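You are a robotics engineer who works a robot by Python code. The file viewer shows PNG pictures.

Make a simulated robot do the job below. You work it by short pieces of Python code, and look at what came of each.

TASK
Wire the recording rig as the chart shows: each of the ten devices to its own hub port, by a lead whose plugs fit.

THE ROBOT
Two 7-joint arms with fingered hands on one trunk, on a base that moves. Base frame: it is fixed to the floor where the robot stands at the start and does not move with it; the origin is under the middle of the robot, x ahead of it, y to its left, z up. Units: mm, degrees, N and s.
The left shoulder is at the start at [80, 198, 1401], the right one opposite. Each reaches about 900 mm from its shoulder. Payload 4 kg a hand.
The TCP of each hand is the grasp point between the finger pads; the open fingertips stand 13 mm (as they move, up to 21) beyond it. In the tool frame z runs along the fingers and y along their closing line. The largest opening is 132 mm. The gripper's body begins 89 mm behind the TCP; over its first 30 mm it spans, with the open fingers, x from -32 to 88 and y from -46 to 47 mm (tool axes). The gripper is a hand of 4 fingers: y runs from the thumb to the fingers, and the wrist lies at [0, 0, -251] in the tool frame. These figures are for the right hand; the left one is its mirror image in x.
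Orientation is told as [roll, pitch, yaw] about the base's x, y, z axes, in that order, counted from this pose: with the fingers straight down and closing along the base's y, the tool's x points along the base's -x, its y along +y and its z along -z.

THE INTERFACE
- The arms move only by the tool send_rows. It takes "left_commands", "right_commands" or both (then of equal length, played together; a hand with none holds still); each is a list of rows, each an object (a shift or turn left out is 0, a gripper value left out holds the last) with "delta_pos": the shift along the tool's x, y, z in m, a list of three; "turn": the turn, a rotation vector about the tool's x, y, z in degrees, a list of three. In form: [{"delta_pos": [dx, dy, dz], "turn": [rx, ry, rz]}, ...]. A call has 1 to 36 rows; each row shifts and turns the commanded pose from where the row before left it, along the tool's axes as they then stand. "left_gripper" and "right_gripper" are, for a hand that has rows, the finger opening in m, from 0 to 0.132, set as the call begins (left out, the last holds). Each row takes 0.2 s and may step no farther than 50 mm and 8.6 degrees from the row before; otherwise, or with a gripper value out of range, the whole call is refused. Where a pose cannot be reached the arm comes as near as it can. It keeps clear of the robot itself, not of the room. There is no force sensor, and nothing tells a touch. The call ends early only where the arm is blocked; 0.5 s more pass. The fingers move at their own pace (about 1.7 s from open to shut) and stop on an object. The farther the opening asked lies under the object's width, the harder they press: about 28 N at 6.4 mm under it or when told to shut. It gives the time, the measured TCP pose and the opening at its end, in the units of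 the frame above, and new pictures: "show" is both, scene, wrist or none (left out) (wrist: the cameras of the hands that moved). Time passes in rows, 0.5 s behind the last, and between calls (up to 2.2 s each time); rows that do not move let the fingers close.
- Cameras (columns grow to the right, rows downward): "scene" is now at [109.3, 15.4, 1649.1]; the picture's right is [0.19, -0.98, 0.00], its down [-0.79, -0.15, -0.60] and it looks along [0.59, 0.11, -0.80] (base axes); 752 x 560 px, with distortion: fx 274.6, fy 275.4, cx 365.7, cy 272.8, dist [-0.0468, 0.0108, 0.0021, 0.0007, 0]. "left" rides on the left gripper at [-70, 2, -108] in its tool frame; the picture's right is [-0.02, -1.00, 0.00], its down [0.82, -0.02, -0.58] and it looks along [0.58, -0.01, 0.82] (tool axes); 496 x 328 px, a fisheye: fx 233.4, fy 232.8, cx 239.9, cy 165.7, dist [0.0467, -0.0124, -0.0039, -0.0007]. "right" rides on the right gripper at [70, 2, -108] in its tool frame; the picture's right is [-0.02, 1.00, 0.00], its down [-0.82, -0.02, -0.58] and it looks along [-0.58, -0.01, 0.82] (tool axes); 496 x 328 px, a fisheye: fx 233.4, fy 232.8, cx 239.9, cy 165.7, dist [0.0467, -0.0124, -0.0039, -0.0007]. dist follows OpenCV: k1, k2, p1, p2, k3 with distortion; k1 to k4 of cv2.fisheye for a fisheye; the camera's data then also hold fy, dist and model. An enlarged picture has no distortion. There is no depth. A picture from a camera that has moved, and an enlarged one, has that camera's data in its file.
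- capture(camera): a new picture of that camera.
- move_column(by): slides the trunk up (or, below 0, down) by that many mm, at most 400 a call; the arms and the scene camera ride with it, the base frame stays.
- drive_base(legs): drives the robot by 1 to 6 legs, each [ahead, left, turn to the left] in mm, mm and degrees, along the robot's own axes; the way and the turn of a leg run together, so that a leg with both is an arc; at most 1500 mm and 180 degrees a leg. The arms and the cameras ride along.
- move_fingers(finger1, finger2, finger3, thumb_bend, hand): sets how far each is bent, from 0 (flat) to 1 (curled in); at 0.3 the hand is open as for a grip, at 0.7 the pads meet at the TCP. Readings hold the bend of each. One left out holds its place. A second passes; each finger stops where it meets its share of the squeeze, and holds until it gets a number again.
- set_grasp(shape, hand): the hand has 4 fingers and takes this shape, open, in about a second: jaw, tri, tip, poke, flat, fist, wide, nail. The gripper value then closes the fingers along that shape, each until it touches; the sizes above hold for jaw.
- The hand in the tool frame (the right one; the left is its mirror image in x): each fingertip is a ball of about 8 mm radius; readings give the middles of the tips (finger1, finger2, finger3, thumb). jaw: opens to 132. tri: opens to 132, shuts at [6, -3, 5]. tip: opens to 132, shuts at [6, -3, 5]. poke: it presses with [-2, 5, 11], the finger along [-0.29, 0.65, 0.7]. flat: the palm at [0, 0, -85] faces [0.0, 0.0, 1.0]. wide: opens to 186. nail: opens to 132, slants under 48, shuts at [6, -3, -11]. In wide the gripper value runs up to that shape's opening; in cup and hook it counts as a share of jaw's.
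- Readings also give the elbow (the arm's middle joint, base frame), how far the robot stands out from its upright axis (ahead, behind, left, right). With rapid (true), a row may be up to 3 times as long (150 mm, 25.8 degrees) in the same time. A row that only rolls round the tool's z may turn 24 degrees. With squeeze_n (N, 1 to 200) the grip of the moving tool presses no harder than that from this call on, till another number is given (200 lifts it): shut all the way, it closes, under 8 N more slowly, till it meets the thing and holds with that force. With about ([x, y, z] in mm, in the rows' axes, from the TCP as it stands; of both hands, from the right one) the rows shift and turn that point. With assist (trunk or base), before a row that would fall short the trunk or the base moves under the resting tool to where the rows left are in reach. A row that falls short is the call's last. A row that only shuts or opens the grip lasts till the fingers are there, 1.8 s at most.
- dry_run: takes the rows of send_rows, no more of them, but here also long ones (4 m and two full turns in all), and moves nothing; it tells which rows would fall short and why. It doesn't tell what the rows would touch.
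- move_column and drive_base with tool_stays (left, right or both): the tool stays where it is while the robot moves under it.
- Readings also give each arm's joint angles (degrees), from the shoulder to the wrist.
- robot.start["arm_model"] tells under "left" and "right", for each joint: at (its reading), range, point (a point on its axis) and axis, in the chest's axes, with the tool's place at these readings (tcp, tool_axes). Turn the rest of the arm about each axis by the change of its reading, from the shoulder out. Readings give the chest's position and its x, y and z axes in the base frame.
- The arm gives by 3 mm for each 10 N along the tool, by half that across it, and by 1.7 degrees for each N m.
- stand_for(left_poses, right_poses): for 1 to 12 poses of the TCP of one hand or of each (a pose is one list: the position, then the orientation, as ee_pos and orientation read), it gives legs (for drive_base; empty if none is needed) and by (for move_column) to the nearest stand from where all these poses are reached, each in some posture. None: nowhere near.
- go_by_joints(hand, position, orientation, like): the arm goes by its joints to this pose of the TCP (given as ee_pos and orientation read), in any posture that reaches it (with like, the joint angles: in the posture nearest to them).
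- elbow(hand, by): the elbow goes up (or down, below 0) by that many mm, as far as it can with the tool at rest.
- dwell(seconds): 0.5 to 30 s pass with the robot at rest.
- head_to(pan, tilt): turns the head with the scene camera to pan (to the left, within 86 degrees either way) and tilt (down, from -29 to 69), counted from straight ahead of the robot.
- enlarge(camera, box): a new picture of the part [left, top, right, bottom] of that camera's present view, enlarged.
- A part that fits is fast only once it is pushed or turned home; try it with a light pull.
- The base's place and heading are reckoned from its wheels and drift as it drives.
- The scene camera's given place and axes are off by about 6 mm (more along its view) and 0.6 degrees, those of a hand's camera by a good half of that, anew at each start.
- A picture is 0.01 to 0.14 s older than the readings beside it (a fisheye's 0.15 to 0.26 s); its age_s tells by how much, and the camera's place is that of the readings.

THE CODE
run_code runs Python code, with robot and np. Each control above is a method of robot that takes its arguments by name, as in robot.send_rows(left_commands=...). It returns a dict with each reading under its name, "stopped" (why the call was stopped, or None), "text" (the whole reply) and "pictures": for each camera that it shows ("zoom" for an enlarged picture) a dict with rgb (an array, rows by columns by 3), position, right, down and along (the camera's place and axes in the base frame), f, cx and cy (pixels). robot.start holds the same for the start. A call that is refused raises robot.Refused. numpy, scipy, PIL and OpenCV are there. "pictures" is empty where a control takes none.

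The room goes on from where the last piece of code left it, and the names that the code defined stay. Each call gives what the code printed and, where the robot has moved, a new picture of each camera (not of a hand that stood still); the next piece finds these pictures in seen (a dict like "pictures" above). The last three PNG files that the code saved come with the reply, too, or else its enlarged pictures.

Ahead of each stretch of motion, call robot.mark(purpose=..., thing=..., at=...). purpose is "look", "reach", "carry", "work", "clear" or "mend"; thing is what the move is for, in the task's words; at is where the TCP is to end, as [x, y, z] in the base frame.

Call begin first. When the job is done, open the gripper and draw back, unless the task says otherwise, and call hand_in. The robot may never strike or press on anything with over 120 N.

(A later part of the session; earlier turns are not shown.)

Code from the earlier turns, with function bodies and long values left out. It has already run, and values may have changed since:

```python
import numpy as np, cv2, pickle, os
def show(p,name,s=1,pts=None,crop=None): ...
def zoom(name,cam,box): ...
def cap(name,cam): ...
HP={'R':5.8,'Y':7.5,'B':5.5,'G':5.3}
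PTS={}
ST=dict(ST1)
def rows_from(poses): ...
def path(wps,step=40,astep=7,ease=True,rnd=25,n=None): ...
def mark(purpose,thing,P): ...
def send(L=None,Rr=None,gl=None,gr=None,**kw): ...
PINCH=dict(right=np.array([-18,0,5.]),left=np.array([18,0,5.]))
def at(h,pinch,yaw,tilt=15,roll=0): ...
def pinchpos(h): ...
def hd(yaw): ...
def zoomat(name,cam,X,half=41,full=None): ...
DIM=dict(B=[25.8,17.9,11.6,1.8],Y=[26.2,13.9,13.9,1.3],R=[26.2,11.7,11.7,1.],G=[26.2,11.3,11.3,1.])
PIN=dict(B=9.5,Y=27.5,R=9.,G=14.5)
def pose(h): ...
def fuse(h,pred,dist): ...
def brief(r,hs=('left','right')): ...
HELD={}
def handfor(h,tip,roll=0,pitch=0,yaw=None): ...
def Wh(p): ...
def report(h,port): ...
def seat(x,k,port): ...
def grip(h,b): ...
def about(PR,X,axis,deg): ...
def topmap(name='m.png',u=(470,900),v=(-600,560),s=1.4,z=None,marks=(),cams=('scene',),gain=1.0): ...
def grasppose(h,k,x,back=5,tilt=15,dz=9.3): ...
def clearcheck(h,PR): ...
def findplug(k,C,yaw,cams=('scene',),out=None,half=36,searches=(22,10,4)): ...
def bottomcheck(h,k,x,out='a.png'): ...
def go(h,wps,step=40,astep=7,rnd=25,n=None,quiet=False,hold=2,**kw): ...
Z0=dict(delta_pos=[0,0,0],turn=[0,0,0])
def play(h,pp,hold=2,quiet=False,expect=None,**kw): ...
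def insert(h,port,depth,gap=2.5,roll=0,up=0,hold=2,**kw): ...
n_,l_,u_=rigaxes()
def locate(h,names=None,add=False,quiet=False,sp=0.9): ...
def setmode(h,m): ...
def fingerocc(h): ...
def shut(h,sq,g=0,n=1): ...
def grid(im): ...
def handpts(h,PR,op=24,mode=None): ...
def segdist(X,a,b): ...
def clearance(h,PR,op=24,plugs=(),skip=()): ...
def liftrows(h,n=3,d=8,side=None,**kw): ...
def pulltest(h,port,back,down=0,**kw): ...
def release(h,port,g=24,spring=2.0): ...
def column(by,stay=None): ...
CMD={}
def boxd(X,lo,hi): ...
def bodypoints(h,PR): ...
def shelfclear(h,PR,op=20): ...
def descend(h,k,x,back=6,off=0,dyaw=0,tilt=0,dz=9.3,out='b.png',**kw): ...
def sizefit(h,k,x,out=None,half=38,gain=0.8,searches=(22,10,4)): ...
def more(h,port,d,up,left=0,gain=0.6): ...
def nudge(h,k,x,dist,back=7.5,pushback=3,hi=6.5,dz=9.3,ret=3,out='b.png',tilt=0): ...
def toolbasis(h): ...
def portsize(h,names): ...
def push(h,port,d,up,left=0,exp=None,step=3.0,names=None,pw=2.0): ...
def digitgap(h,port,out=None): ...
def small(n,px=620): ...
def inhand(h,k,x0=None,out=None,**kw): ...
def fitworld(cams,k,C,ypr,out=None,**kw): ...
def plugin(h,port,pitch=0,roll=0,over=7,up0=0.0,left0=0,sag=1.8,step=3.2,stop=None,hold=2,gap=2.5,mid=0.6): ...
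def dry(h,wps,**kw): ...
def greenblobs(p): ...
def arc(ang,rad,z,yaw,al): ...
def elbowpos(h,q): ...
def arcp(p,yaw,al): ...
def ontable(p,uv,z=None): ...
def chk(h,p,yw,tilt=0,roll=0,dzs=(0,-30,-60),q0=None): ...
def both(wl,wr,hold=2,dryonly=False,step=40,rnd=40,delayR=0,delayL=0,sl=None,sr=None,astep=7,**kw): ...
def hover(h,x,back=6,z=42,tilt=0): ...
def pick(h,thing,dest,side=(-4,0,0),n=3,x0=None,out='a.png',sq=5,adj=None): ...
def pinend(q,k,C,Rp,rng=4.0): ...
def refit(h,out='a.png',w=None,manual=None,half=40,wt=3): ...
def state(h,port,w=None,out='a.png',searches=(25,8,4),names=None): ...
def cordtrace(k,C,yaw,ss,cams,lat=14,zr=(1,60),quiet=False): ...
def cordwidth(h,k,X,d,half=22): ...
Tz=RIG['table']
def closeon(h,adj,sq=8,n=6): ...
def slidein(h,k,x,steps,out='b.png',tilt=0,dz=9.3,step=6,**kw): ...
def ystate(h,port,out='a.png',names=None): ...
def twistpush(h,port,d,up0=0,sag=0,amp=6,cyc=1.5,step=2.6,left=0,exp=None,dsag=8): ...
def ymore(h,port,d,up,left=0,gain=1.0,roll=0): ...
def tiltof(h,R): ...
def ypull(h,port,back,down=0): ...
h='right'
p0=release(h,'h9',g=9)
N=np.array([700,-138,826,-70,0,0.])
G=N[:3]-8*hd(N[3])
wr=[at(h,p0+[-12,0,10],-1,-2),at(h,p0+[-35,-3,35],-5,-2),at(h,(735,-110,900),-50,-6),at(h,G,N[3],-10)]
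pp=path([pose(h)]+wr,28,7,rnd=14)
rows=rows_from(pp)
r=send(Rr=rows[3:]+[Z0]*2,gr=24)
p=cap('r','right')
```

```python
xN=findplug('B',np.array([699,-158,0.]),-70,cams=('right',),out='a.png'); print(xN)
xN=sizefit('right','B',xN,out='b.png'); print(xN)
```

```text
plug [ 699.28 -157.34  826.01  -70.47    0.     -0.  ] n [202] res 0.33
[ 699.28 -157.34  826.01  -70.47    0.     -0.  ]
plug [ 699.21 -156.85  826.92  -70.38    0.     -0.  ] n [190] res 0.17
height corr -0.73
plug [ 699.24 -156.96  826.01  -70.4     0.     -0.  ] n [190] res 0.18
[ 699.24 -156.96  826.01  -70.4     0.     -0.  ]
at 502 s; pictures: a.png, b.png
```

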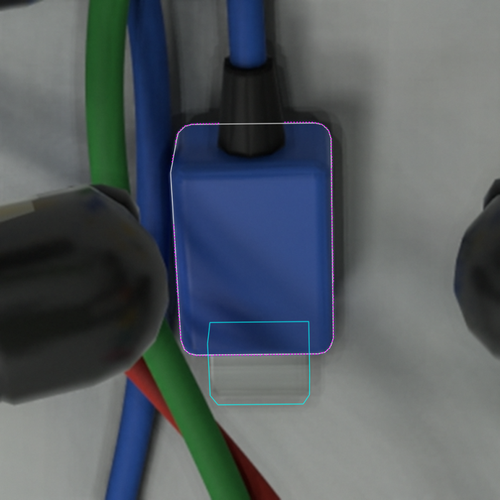

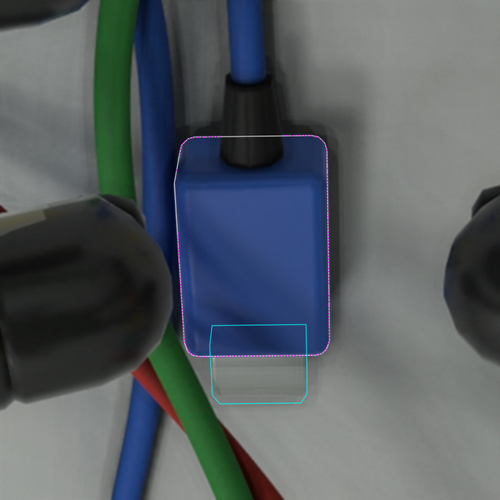

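```python
h='right'
f=hd(xN[3]); lf=hd(xN[3]+90); G=xN[:3].copy(); G[2]=Tz
PN=lambda b,s,z,t=-21: at(h,G-b*f+s*lf+[0,0,z],xN[3],t)
mark('reach','blue plug for the blue camera',PN(21.5,0,11.8)[0])
r=go(h,[PN(22,8,32,-20),PN(22,7.5,21)],step=12,astep=5,rnd=6,gr=0.011 if False else 11)
p=cap('r',h); show(p,'a.png',s=2)
p=zoomat('_z',h,G-30*f+[0,0,8],70,Wh(cap('_f'+h,h))); show(p,'b.png',s=1.5)
```

```text
right read-pred [ 1.23 -0.6   0.89] [-1.57  0.34  0.25] rot [-0.19 -0.17  0.11]
t 503.0 stopped None
right pinch [ 698.86 -133.76  841.7 ] tilt 20.8 q [11.4, -11.2, 70.8, 29.3, 60.9, -123.4, 13.0] tips [[-17.5, 13.2, -11.0], [-17.8, -12.6, -10.8]] bend [0.72, 0.72, 0.72, 0.57]
at 503 s; pictures: scene, right, a.png, b.png
```

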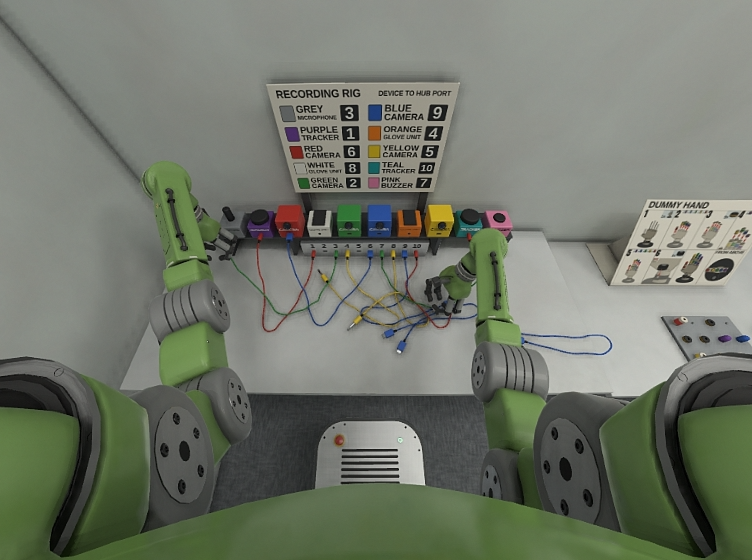

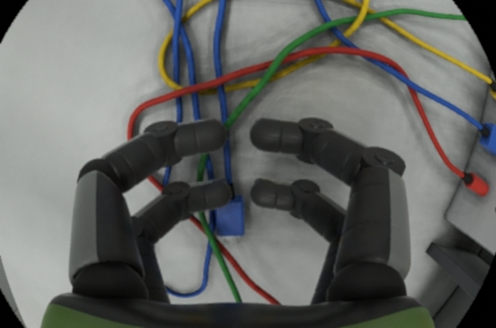

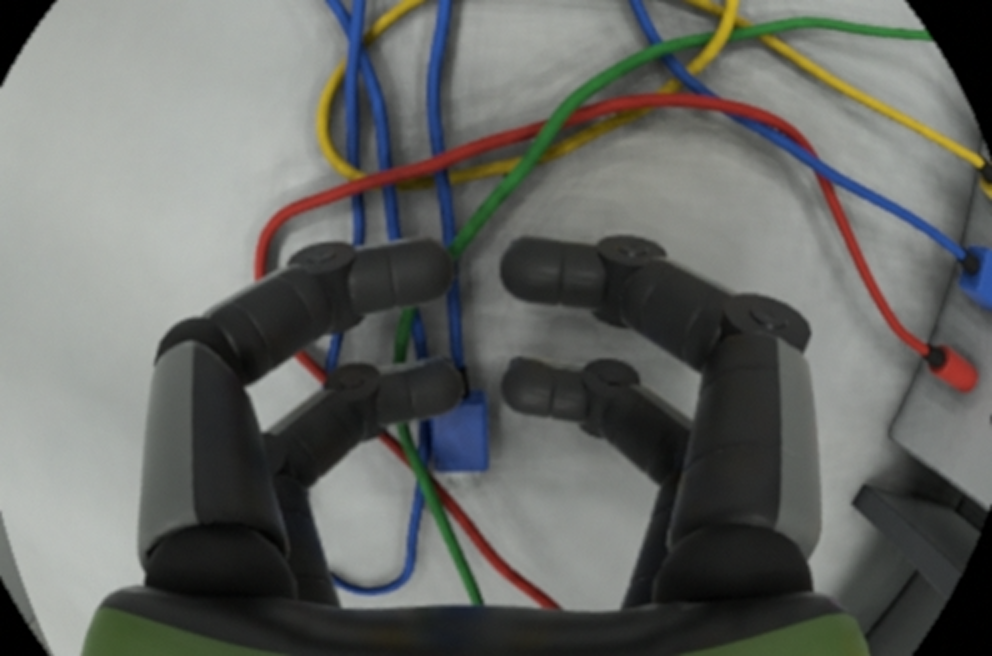

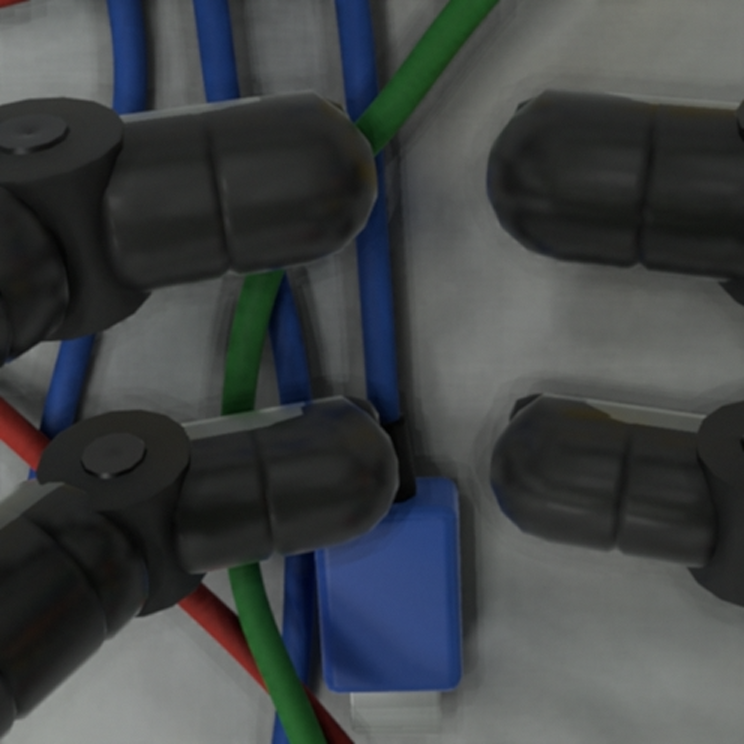

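```python
xN=findplug('B',xN[:3],xN[3],cams=(h,),out='a.png',searches=(14,8,4)); print(xN)
xN=sizefit(h,'B',xN,searches=(8,4))
f=hd(xN[3]); lf=hd(xN[3]+90); G=xN[:3].copy(); G[2]=Tz
d=pinchpos(h)-G; print('now back,left,z',-d@f,d@lf,d[2])
pp=path([pose(h),PN(21.5,2.5,15.5),PN(21.2,0.3,11.9)],step=5,rnd=2.5,ease=False)
r=play(h,pp,hold=2)
p=zoomat('_z',h,G-30*f+[0,0,8],70,Wh(cap('_f'+h,h))); show(p,'b.png',s=1.5)
```

```text
plug [ 699.57 -156.74  826.01  -69.93   -0.     -0.  ] n [217] res 0.16
[ 699.57 -156.74  826.01  -69.93   -0.     -0.  ]
plug [ 699.61 -156.83  825.83  -69.98    0.     -0.  ] n [204] res 0.14
height corr 0.14
plug [ 699.6  -156.81  826.01  -69.97   -0.     -0.  ] n [203] res 0.16
now back,left,z 21.910977954000767 7.192957948729155 21.535821470437554
  right read-pred [0.98 0.06 0.59] [-1.57  0.72  0.89] rot [0.08 0.24 0.07]
t 504.1 stopped None
right pinch [ 692.52 -136.6   832.51] tilt 21.2 q [11.9, -11.2, 69.5, 29.4, 60.5, -122.7, 11.4] tips [[-17.5, 13.2, -11.0], [-17.8, -12.6, -10.8]] bend [0.72, 0.72, 0.72, 0.57]
at 504 s; pictures: scene, right, a.png, b.png
```

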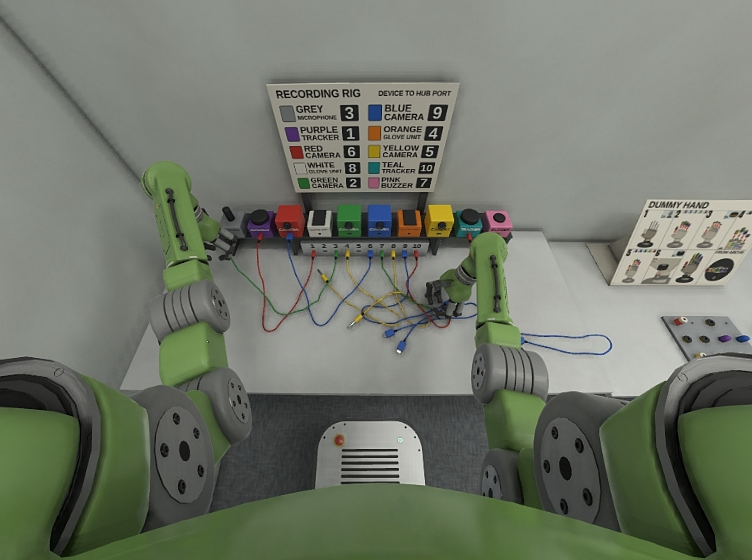

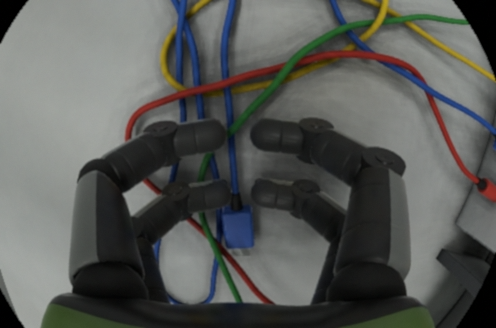

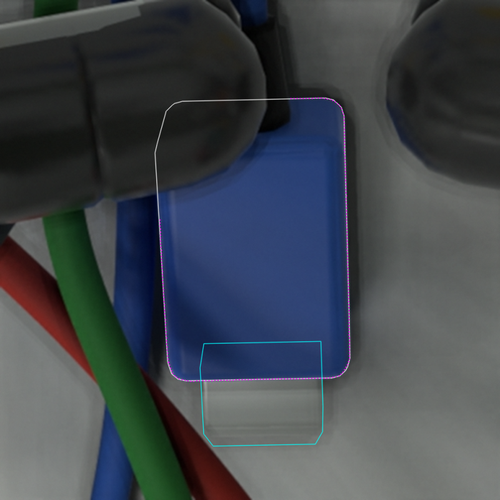

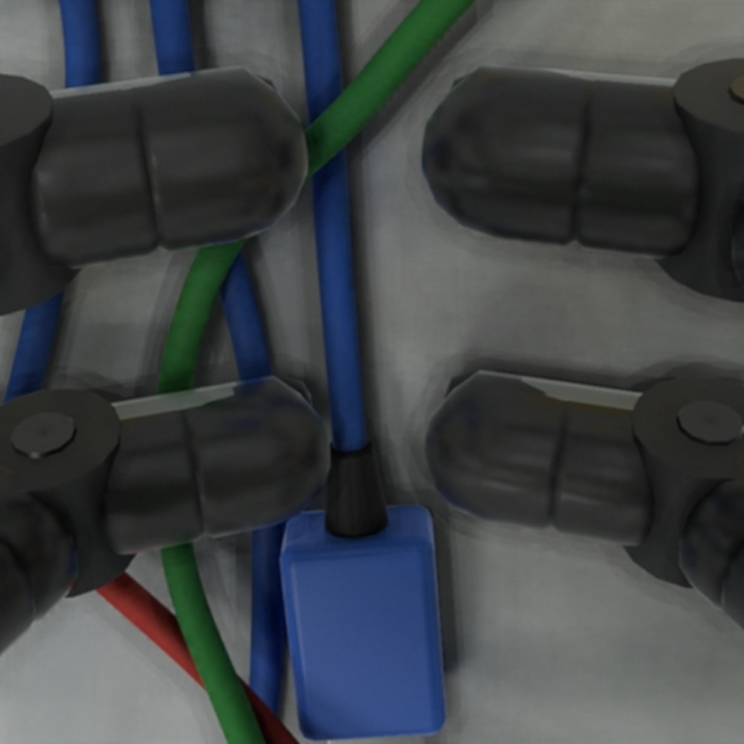

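```python
xN2=findplug('B',xN[:3],xN[3],cams=(h,),searches=(30,14,8,4)); d=pinchpos(h)-np.r_[xN2[:2],Tz]; print('back,left,z',-d@hd(xN2[3]),d@hd(xN2[3]+90),d[2])
r=closeon(h,0.8*f-0.8*lf+[0,0,-0.5],sq=8,n=5)
p=zoomat('_z',h,G-30*f+[0,0,8],70,Wh(cap('_f'+h,h))); show(p,'b.png',s=1.5)
```

```text
plug [ 699.55 -160.66  826.01  -66.72    0.     -0.  ] n [241] res 0.32
back,left,z 24.879813116851548 3.0504205185653217 12.193799239310806
w 0.2 [[17.9, 5.4, -8.8], [-18.2, 6.7, -10.6], [-17.8, -6.6, -10.2], [19.1, -4.7, -10.1]]
at 506 s; pictures: scene, right, b.png
```

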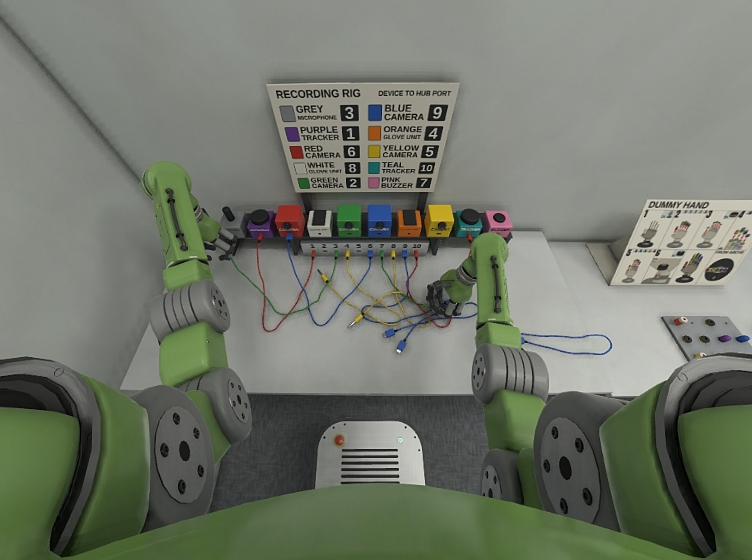

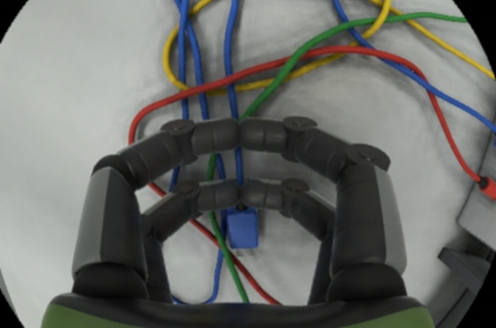

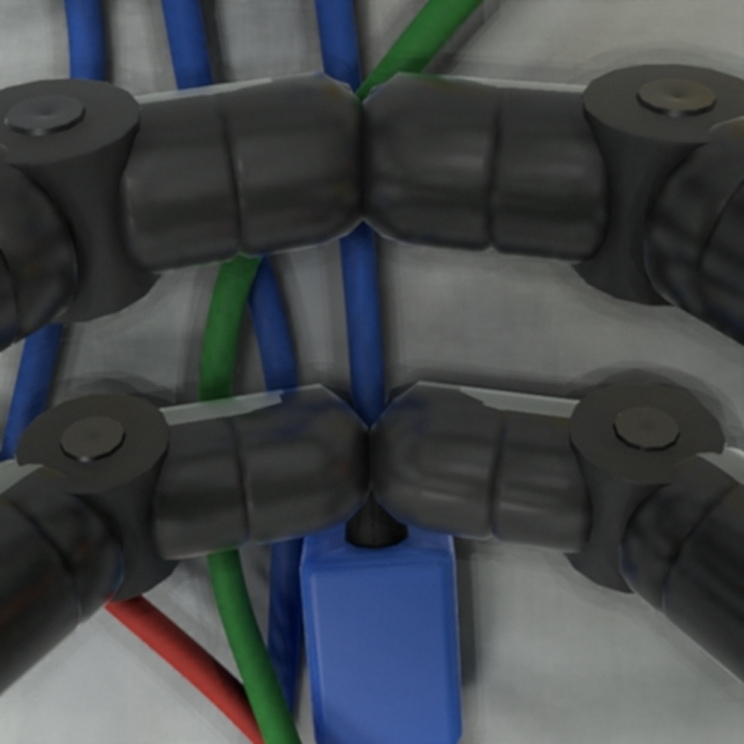

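```python
xN3=findplug('B',xN2[:3],xN2[3],cams=(h,),searches=(14,8,4)); d=pinchpos(h)-np.r_[xN3[:2],Tz]; print('back,left,z',-d@hd(xN3[3]),d@hd(xN3[3]+90),d[2])
dest=np.array([762,-148,Tz])-23*hd(-42)+[0,0,12]
clearance(h,at(h,dest,-42,-12),op=24); print(shelfclear(h,at(h,dest,-42,-12),24))
mark('carry','blue plug for the blue camera, to a free spot',at(h,dest,-42,-12)[0])
p0=pinchpos(h)
pp=path([pose(h),at(h,p0+4*lf+[0,0,2.5],-69,-21),at(h,p0+18*lf+3*f+[0,0,4],-64,-20)],step=7,rnd=3,ease=False)
r=play(h,pp,hold=1,squeeze_n=14,gr=0)
p=zoomat('_z',h,pinchpos(h)-6*f,70,Wh(cap('_f'+h,h))); show(p,'b.png',s=1.5); print(ST['right_fingertips'])
```

```text
plug [ 698.11 -162.18  826.01  -68.06   -0.     -0.  ] n [104] res 1.03
back,left,z 25.042148706437427 3.5510032060338608 11.693799239310806
clearance {'face': 83.8, 'table': 3.1}
{'leg': 219.0, 'shelf': 76.4, 'pink': 164.9}
  right read-pred [0.27 0.09 0.66] [-2.57 -0.71  0.65] rot [-0.02  0.13 -0.26]
t 507.2 stopped None
right pinch [ 709.38 -134.46  836.29] tilt 20.0 q [10.4, -5.8, 66.5, 27.3, 59.5, -123.9, 8.0] tips [[-17.7, 7.2, -11.4], [-17.8, -6.6, -10.2]] bend [0.75, 0.75, 0.75, 0.84]
[[17.9, 5.4, -8.8], [-17.7, 7.2, -11.4], [-17.8, -6.6, -10.2], [19.1, -4.7, -10.1]]
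at 507 s; pictures: scene, right, b.png
```

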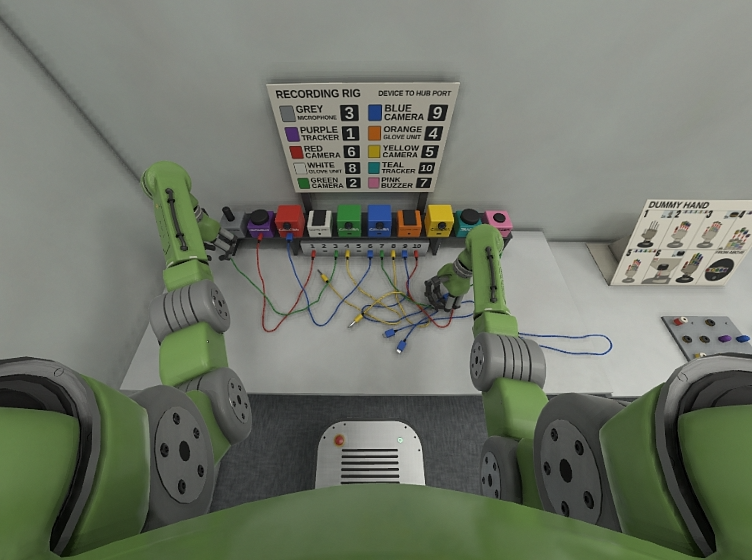

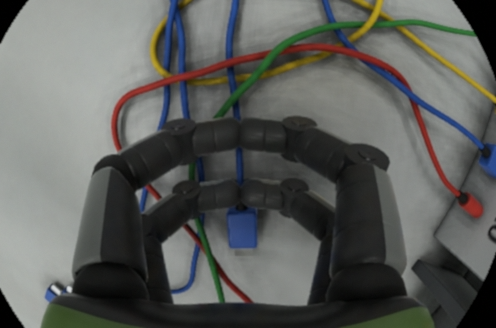

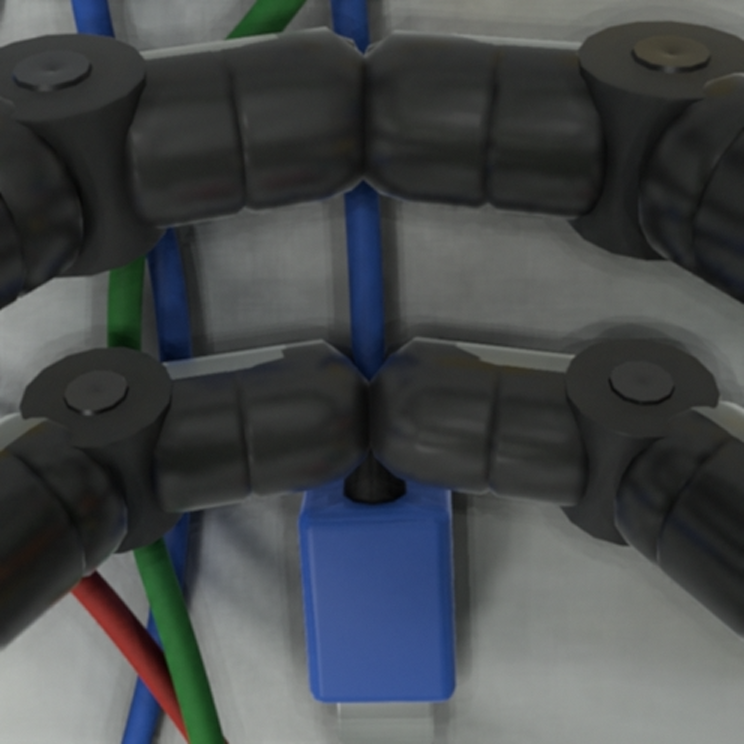

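```python
dest=np.array([762,-148,Tz])-24*hd(-42)+[0,0,12.2]
r=go(h,[at(h,dest+[-8,0,3.5],-46,-18),at(h,dest,-42,-18)],step=14,astep=6,rnd=5,hold=2)
xN=findplug('B',np.array([762,-148,0.]),-44,cams=(h,),out='a.png',searches=(40,22,10,4))
p=cap('r',h); show(p,'b.png',s=2)
```

```text
right read-pred [0.25 0.26 0.87] [ 0.02 -0.28 -0.19] rot [ 0.03 -0.01  0.01]
t 508.8 stopped None
right pinch [ 744.23 -131.95  832.67] tilt 18.0 q [6.7, 9.2, 53.6, 23.7, 54.9, -125.9, -9.8] tips [[-17.5, 6.2, -10.7], [-18.2, -6.8, -9.9]] bend [0.75, 0.75, 0.75, 0.84]
plug [ 762.24 -149.71  826.01  -45.18   -0.     -0.  ] n [229] res 0.14
at 509 s; pictures: scene, right, a.png, b.png
```

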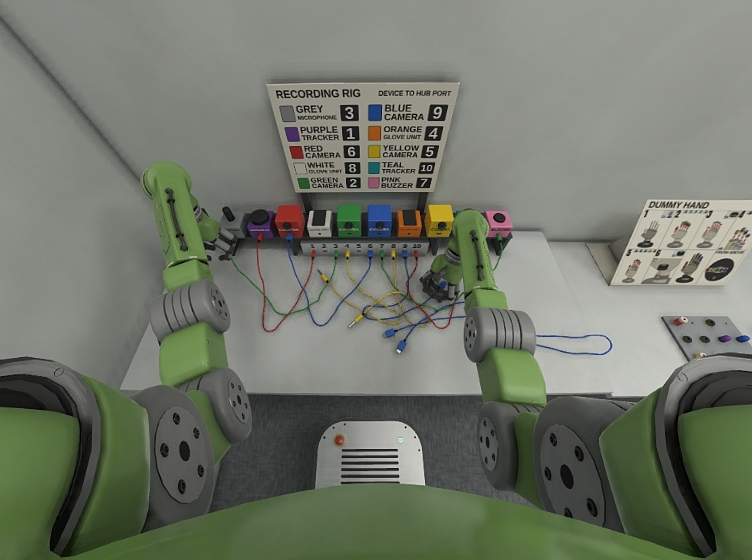

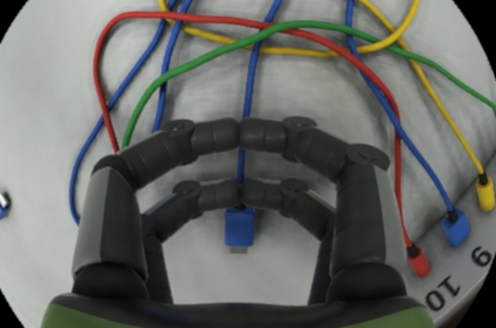

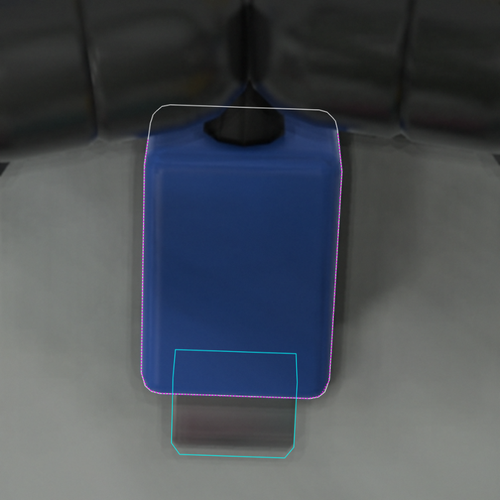

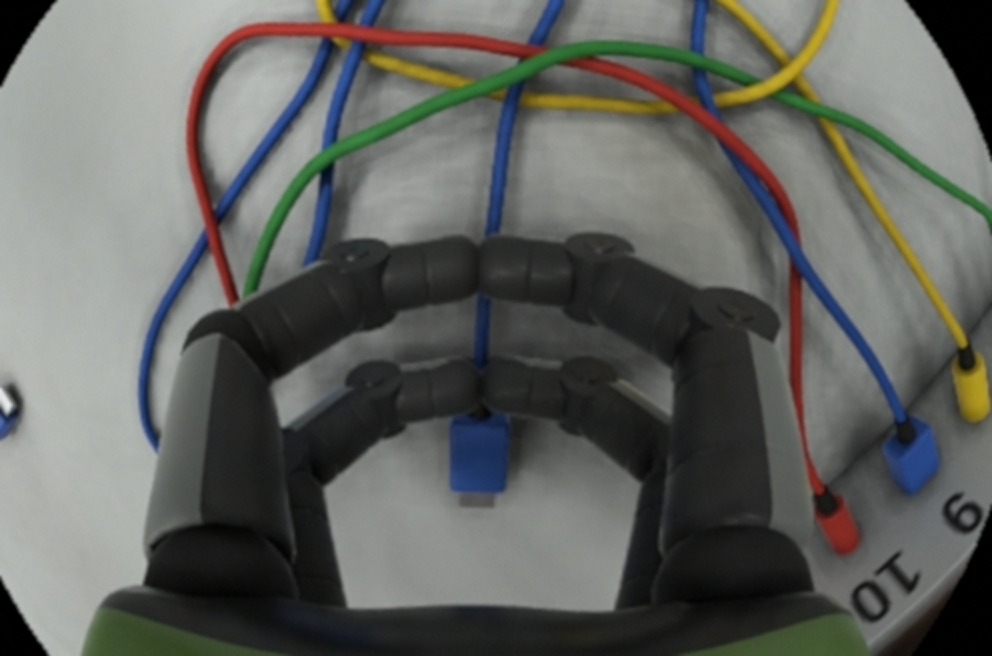

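```python
mark('reach','blue plug for the blue camera, by its body',at(h,np.r_[xN[:2],Tz+9.1]-7*hd(xN[3]),xN[3],0)[0])
r=shut(h,24,g=27)
xN=findplug('B',xN[:3],xN[3],cams=(h,),out='a.png',searches=(22,10,4))
d=pinchpos(h)-np.r_[xN[:2],Tz]; print('back,left,z',-d@hd(xN[3]),d@hd(xN[3]+90),d[2])
xN=sizefit(h,'B',xN,searches=(8,4))
```

```text
t 510.0 w 25.0 [[18.4, 21.8, -9.9], [-17.7, 20.5, -11.0], [-17.5, -21.2, -10.9], [19.2, -21.0, -10.3]]
plug [ 762.51 -150.27  826.01  -45.82   -0.     -0.  ] n [277] res 0.16
back,left,z 25.886334659401125 -0.33781496795220434 12.355877543408155
plug [ 762.58 -150.37  825.77  -45.82    0.     -0.  ] n [262] res 0.17
height corr 0.19
plug [ 762.56 -150.35  826.01  -45.82    0.     -0.  ] n [262] res 0.16
at 510 s; pictures: scene, right, a.png
```

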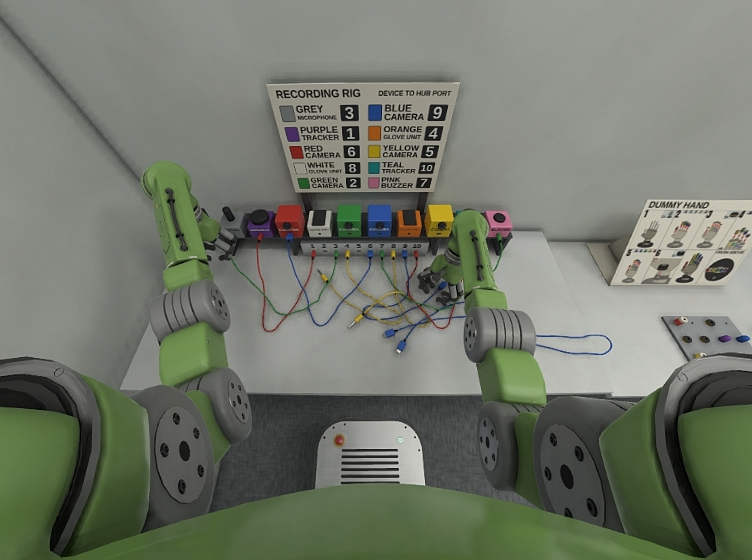

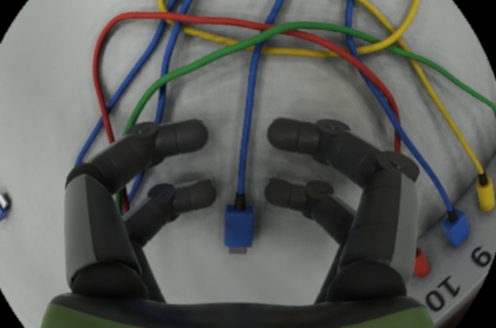

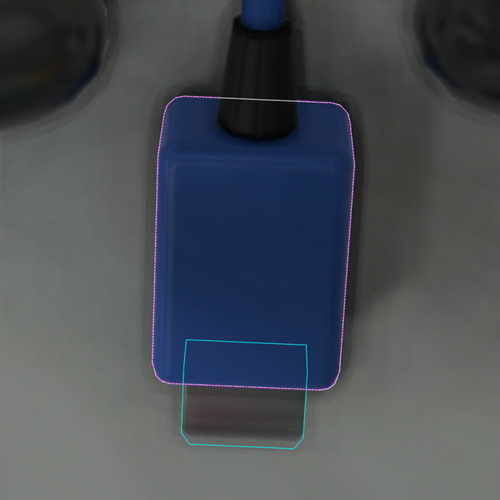

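```python
f=hd(xN[3]); lf=hd(xN[3]+90); G=xN[:3].copy(); G[2]=Tz
r=go(h,[PN(13,0,12,-6),PN(6.5,0,9.1,0)],step=8,astep=6,rnd=3,hold=2)
x=bottomcheck(h,'B',xN,out='b.png')
```

```text
right read-pred [ 0.98 -0.09  0.39] [-1.83  0.19 -1.19] rot [-0.04 -0.03  0.17]
t 511.5 stopped None
right pinch [ 757.86 -145.62  829.24] tilt 0.1 q [2.4, -3.7, 56.5, 39.7, 36.9, -112.7, -10.0] tips [[-17.7, 20.5, -11.0], [-17.5, -21.2, -10.9]] bend [0.67, 0.67, 0.67, 0.51]
expected [ 6.66  0.05 -3.24]
in hand [ 6.76 -1.02 -3.19 -0.21  0.43 -0.05] +- [0.07 0.01 0.08 0.07 0.21 0.11] n 258 res 0.18
at 512 s; pictures: scene, right, b.png
```

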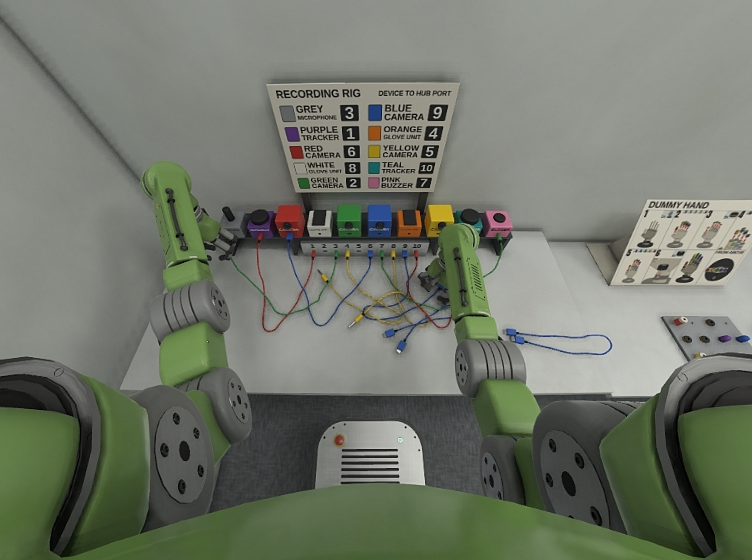

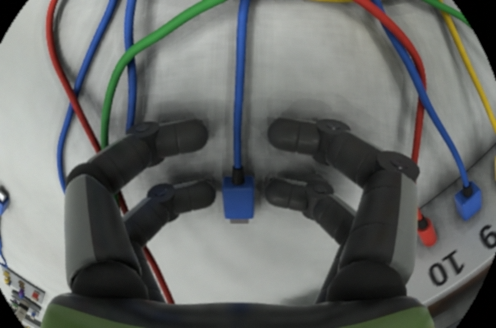

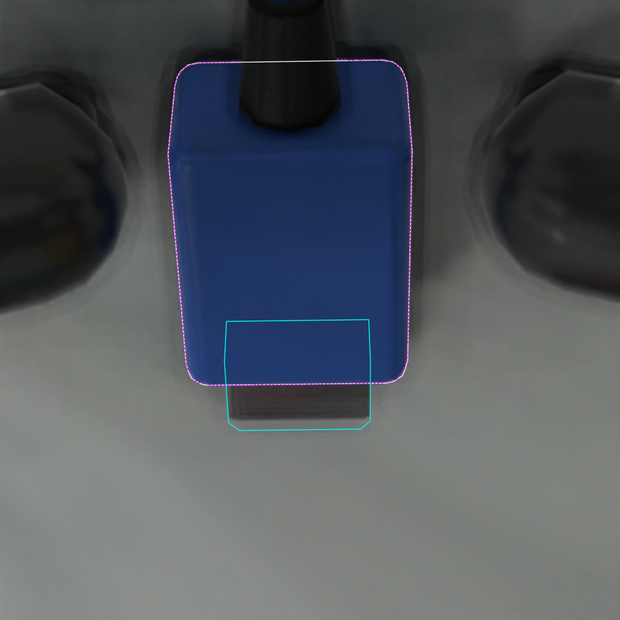

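```python
dest=at(h,PTS['blue']-19*n_+[0,0,3],0,0)[0]
x=pick(h,'blue plug for the blue camera',dest,side=(0,6,0),adj=-0.7*lf+np.array([0,0,-0.1]))
print(ST['right_fingertips'])
p=cap('r',h); show(p,'b.png',s=2)
```

```text
w 4.8 [[18.0, 4.3, -10.2], [-17.9, 14.3, -10.2], [-18.2, -16.2, -12.1], [18.9, -8.3, -9.4]]
  right read-pred [-0.15  0.96  0.47] [-1.44  0.42 -0.17] rot [-0.02  0.    0.03]
t 515.4 w 3.9 [[18.2, 5.4, -10.9], [-17.4, 13.5, -11.7], [-17.4, -15.0, -11.1], [18.3, -8.0, -11.2]]
in hand [ 6.94 -0.84 -2.05  1.02  2.51 -0.09] +- [0.14 0.02 0.16 0.18 0.34 0.29] n 164 res 0.16
[[18.2, 5.4, -10.9], [-17.4, 13.5, -11.7], [-17.4, -15.0, -11.1], [18.3, -8.0, -11.2]]
at 515 s; pictures: scene, right, a.png, b.png
```

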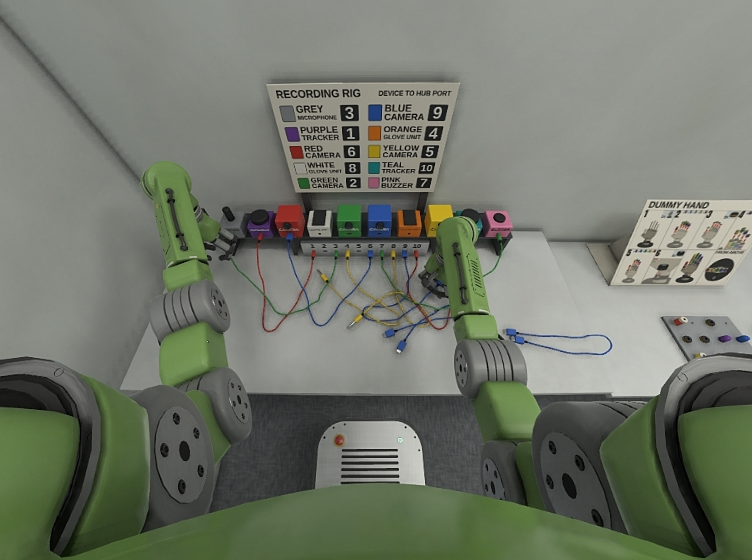

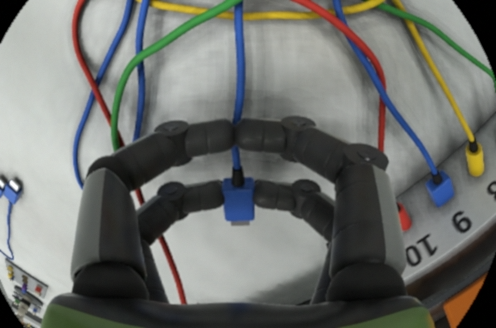

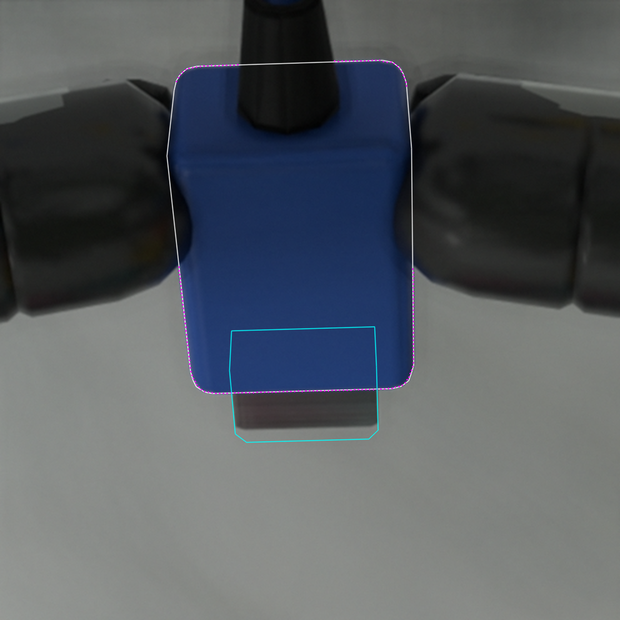

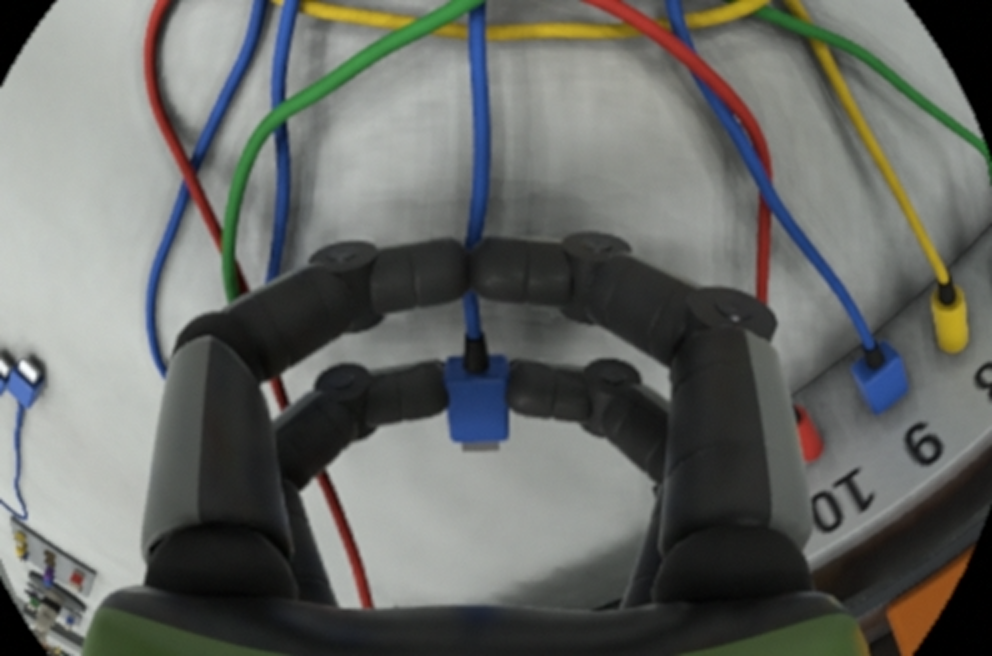

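```python
port='blue'
T1=handfor(h,PTS[port]-42*n_-14*l_-4*u_,0,2.0)
print(tiltof(h,T1[1]))
w=[at(h,[775,-70,895],-22,0),T1]
pp=dry(h,w,step=30,astep=7,rnd=40)
chk(h,PTS[port]-19*n_,0)
```

```text
(np.float64(-0.5163043748281212), np.float64(-1.718135300517185), np.float64(0.08250049320449843))
9 rows
every row is in reach
right fingertips at the last pose, as now bent (base frame): [[755.0, 192.0, 935.0], [789.0, 207.0, 937.0], [794.0, 178.0, 936.0], [758.0, 179.0, 936.0]]
right [865.  51. 938.] 0 (0, [-17, 36, 35, 24, 40, -119, -33], np.float64(0.0)) (-30, [-17, 36, 40, 24, 43, -124, -30], np.float64(0.0)) (-60, [-17, 37, 43, 23, 46, -129, -27], np.float64(0.0))
at 515 s; pictures: scene
```

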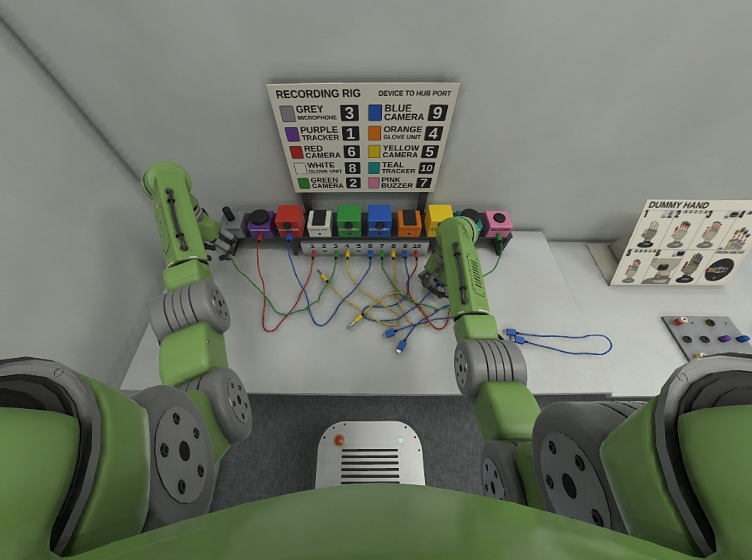

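```python
r=go(h,w,step=26,astep=7,rnd=40)
e=state(h,port)
topmap('m.png',u=(470,900),v=(-420,400),s=1.6)
```

```text
right read-pred [ 2.27 -1.18 -0.6 ] [ 0.45 -0.91 -1.64] rot [ 0.11 -0.27 -0.18]
t 518.4 stopped None
right pinch [813.36  37.66 934.78] tilt 0.3 q [-16.7, 15.7, 55.2, 30.6, 45.2, -126.7, -26.7] tips [[-17.4, 13.5, -11.7], [-17.4, -15.0, -11.1]] bend [0.76, 0.72, 0.71, 0.61]
in hand [ 7.24 -0.89 -2.25  0.58  2.65  0.06] +- [0.15 0.02 0.16 0.18 0.38 0.31] n 131 res 0.23
locate ['h2', 'white', 'blue', 'yellow'] corr [-0.74  0.32  0.41 -0.   -0.01  0.1 ] +- [0.1  0.13 0.13] max res 0.3
tip-port (in,left,up) [-41.46 -14.78  -4.35] yaw -0.5 pitch 2.4 roll 0.3
pinch [812.62  38.01 935.19] tips [[18.0, 4.8, -9.9], [-17.4, 13.5, -11.7], [-17.4, -15.0, -11.1], [18.2, -8.4, -9.8]]
at 518 s; pictures: scene, right, a.png, m.png
```

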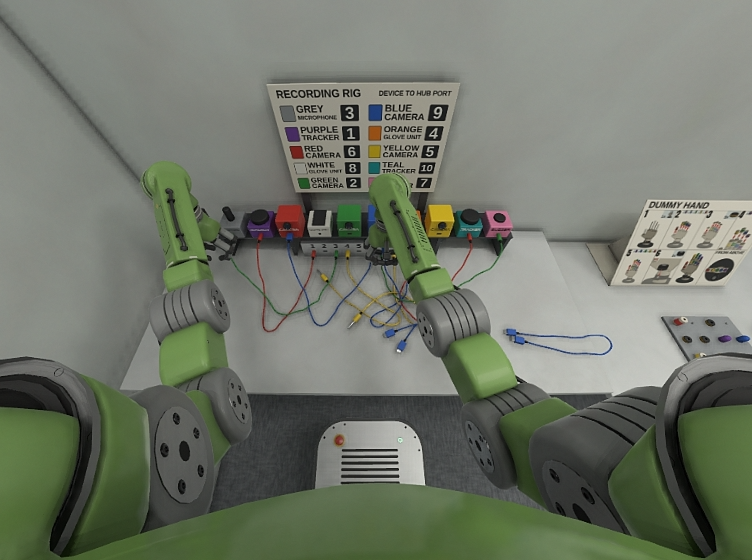

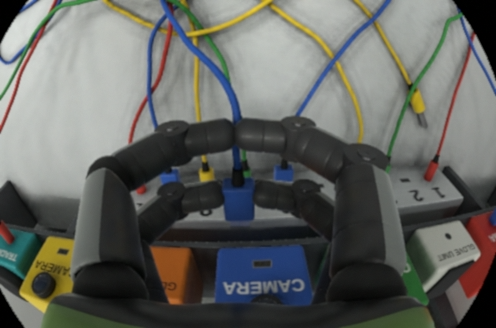

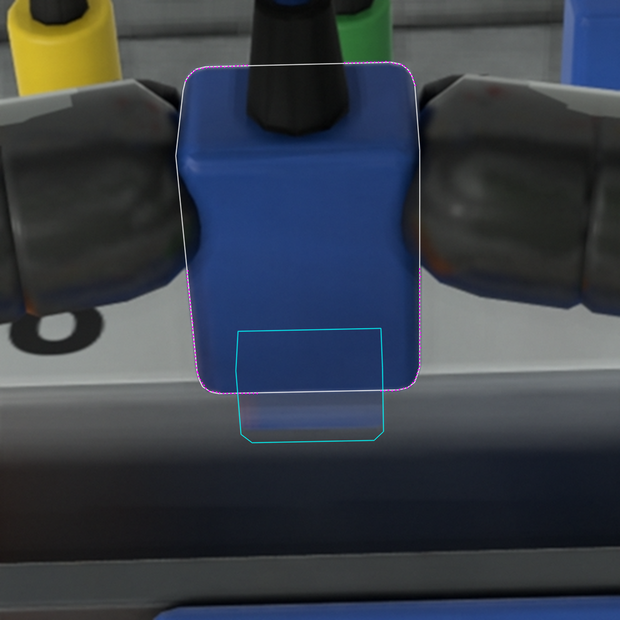

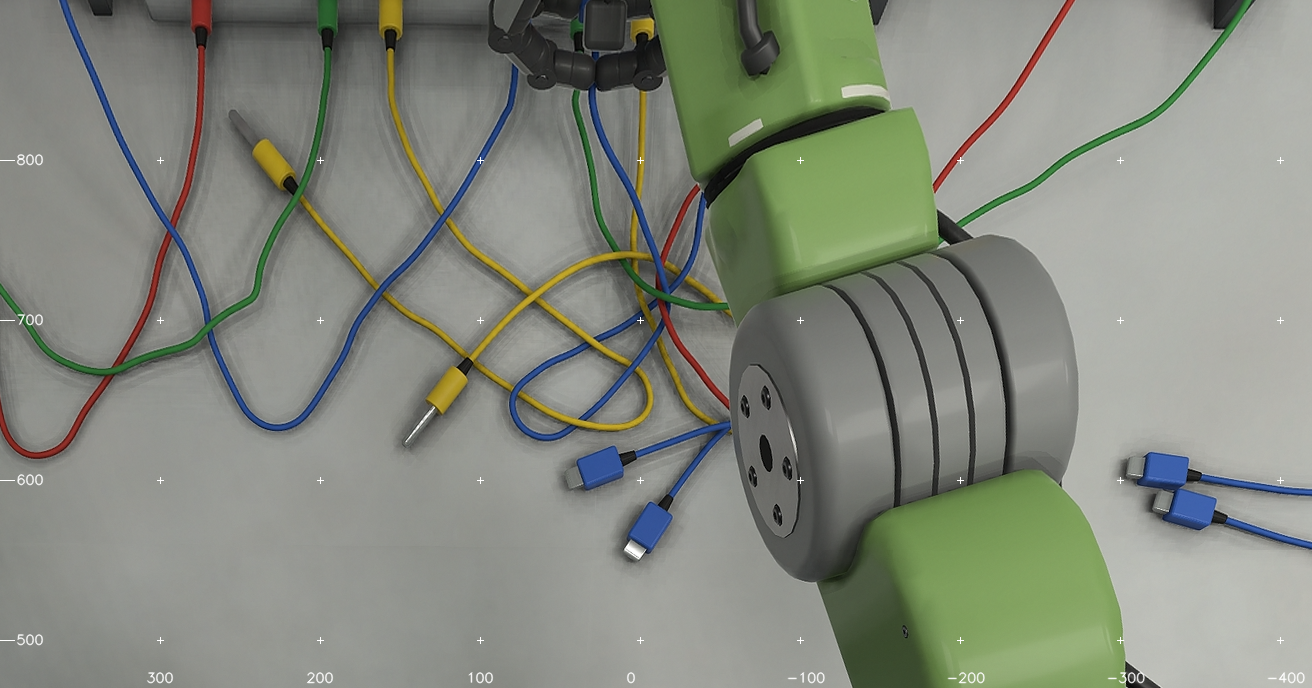

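```python
r=go(h,[handfor(h,PTS[port]-16*n_-1*l_,0,2.0),handfor(h,PTS[port]-8*n_+0.3*u_,0,2.0)],step=12,rnd=6)
e=state(h,port)
p=zoomat('_z',h,PTS[port],50,Wh(cap('_f'+h,h))); show(p,'b.png',s=1.3)
print(tiltof(h,pose(h)[1]))
```

```text
right read-pred [0.53 1.16 1.44] [0.3  1.71 0.48] rot [0.17 0.2  0.01]
t 519.9 stopped None
right pinch [846.49  52.75 940.43] tilt 0.9 q [-17.1, 29.4, 44.2, 24.5, 42.6, -122.2, -29.5] tips [[-17.4, 13.5, -11.7], [-17.4, -15.0, -11.1]] bend [0.76, 0.72, 0.71, 0.61]
in hand [ 7.23 -0.88 -2.05  0.51  4.72 -0.2 ] +- [0.21 0.02 0.18 0.33 1.69 0.64] n 88 res 0.14
locate ['h2', 'white', 'yellow'] corr [ 0.23  0.57 -0.53  0.02  0.02  0.01] +- [0.09 0.31 0.11] max res 0.2
tip-port (in,left,up) [-7.6   1.2   1.04] yaw -0.1 pitch 3.9 roll -0.1
pinch [846.72  53.32 939.9 ] tips [[18.0, 4.8, -9.9], [-17.4, 13.5, -11.7], [-17.4, -15.0, -11.1], [18.2, -8.4, -9.8]]
(np.float64(-0.8678649305312142), np.float64(-1.2561051333527962), np.float64(0.11844539773048052))
at 520 s; pictures: scene, right, a.png, b.png
```

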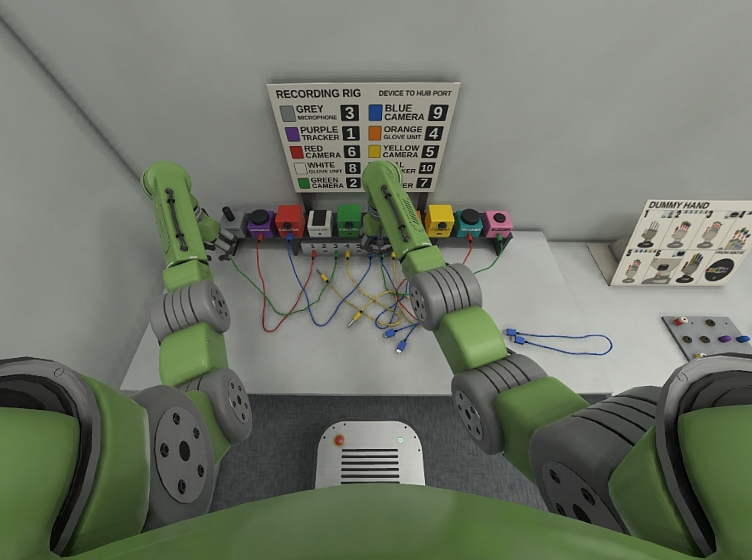

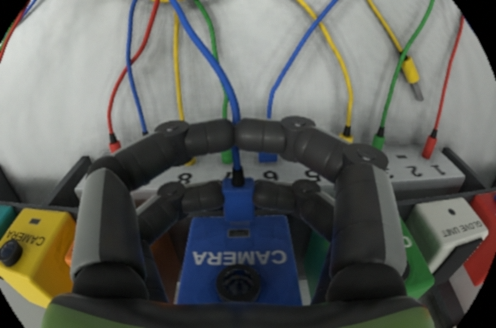

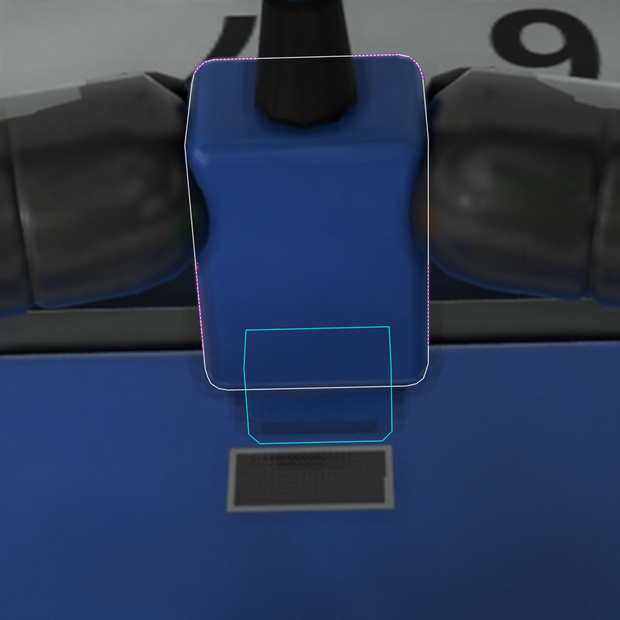

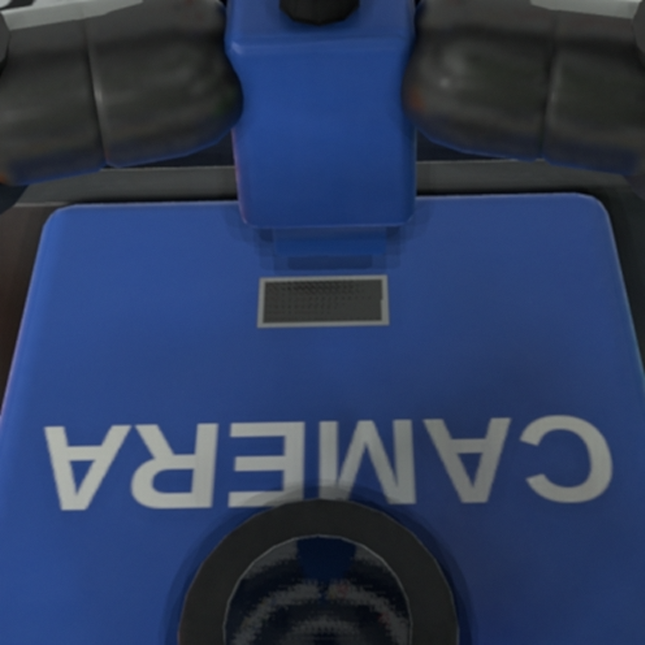

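```python
HELD[h]=('B',np.array([7.2,-0.89,-2.2,0.55,2.7,0.0]))
locate(h,['blue','h2','white','yellow','green','h5']); e=report(h,port)
```

```text
locate ['blue', 'h2', 'white', 'yellow'] corr [ 0.02  0.02  0.   -0.    0.01 -0.  ] +- [0.08 0.1  0.1 ] max res 0.3
tip-port (in,left,up) [-7.58  1.22  0.09] yaw -0.0 pitch 1.8 roll 0.1
at 520 s; pictures: 2509_zoom.png, 2510_zoom.png, 2511_zoom.png
```

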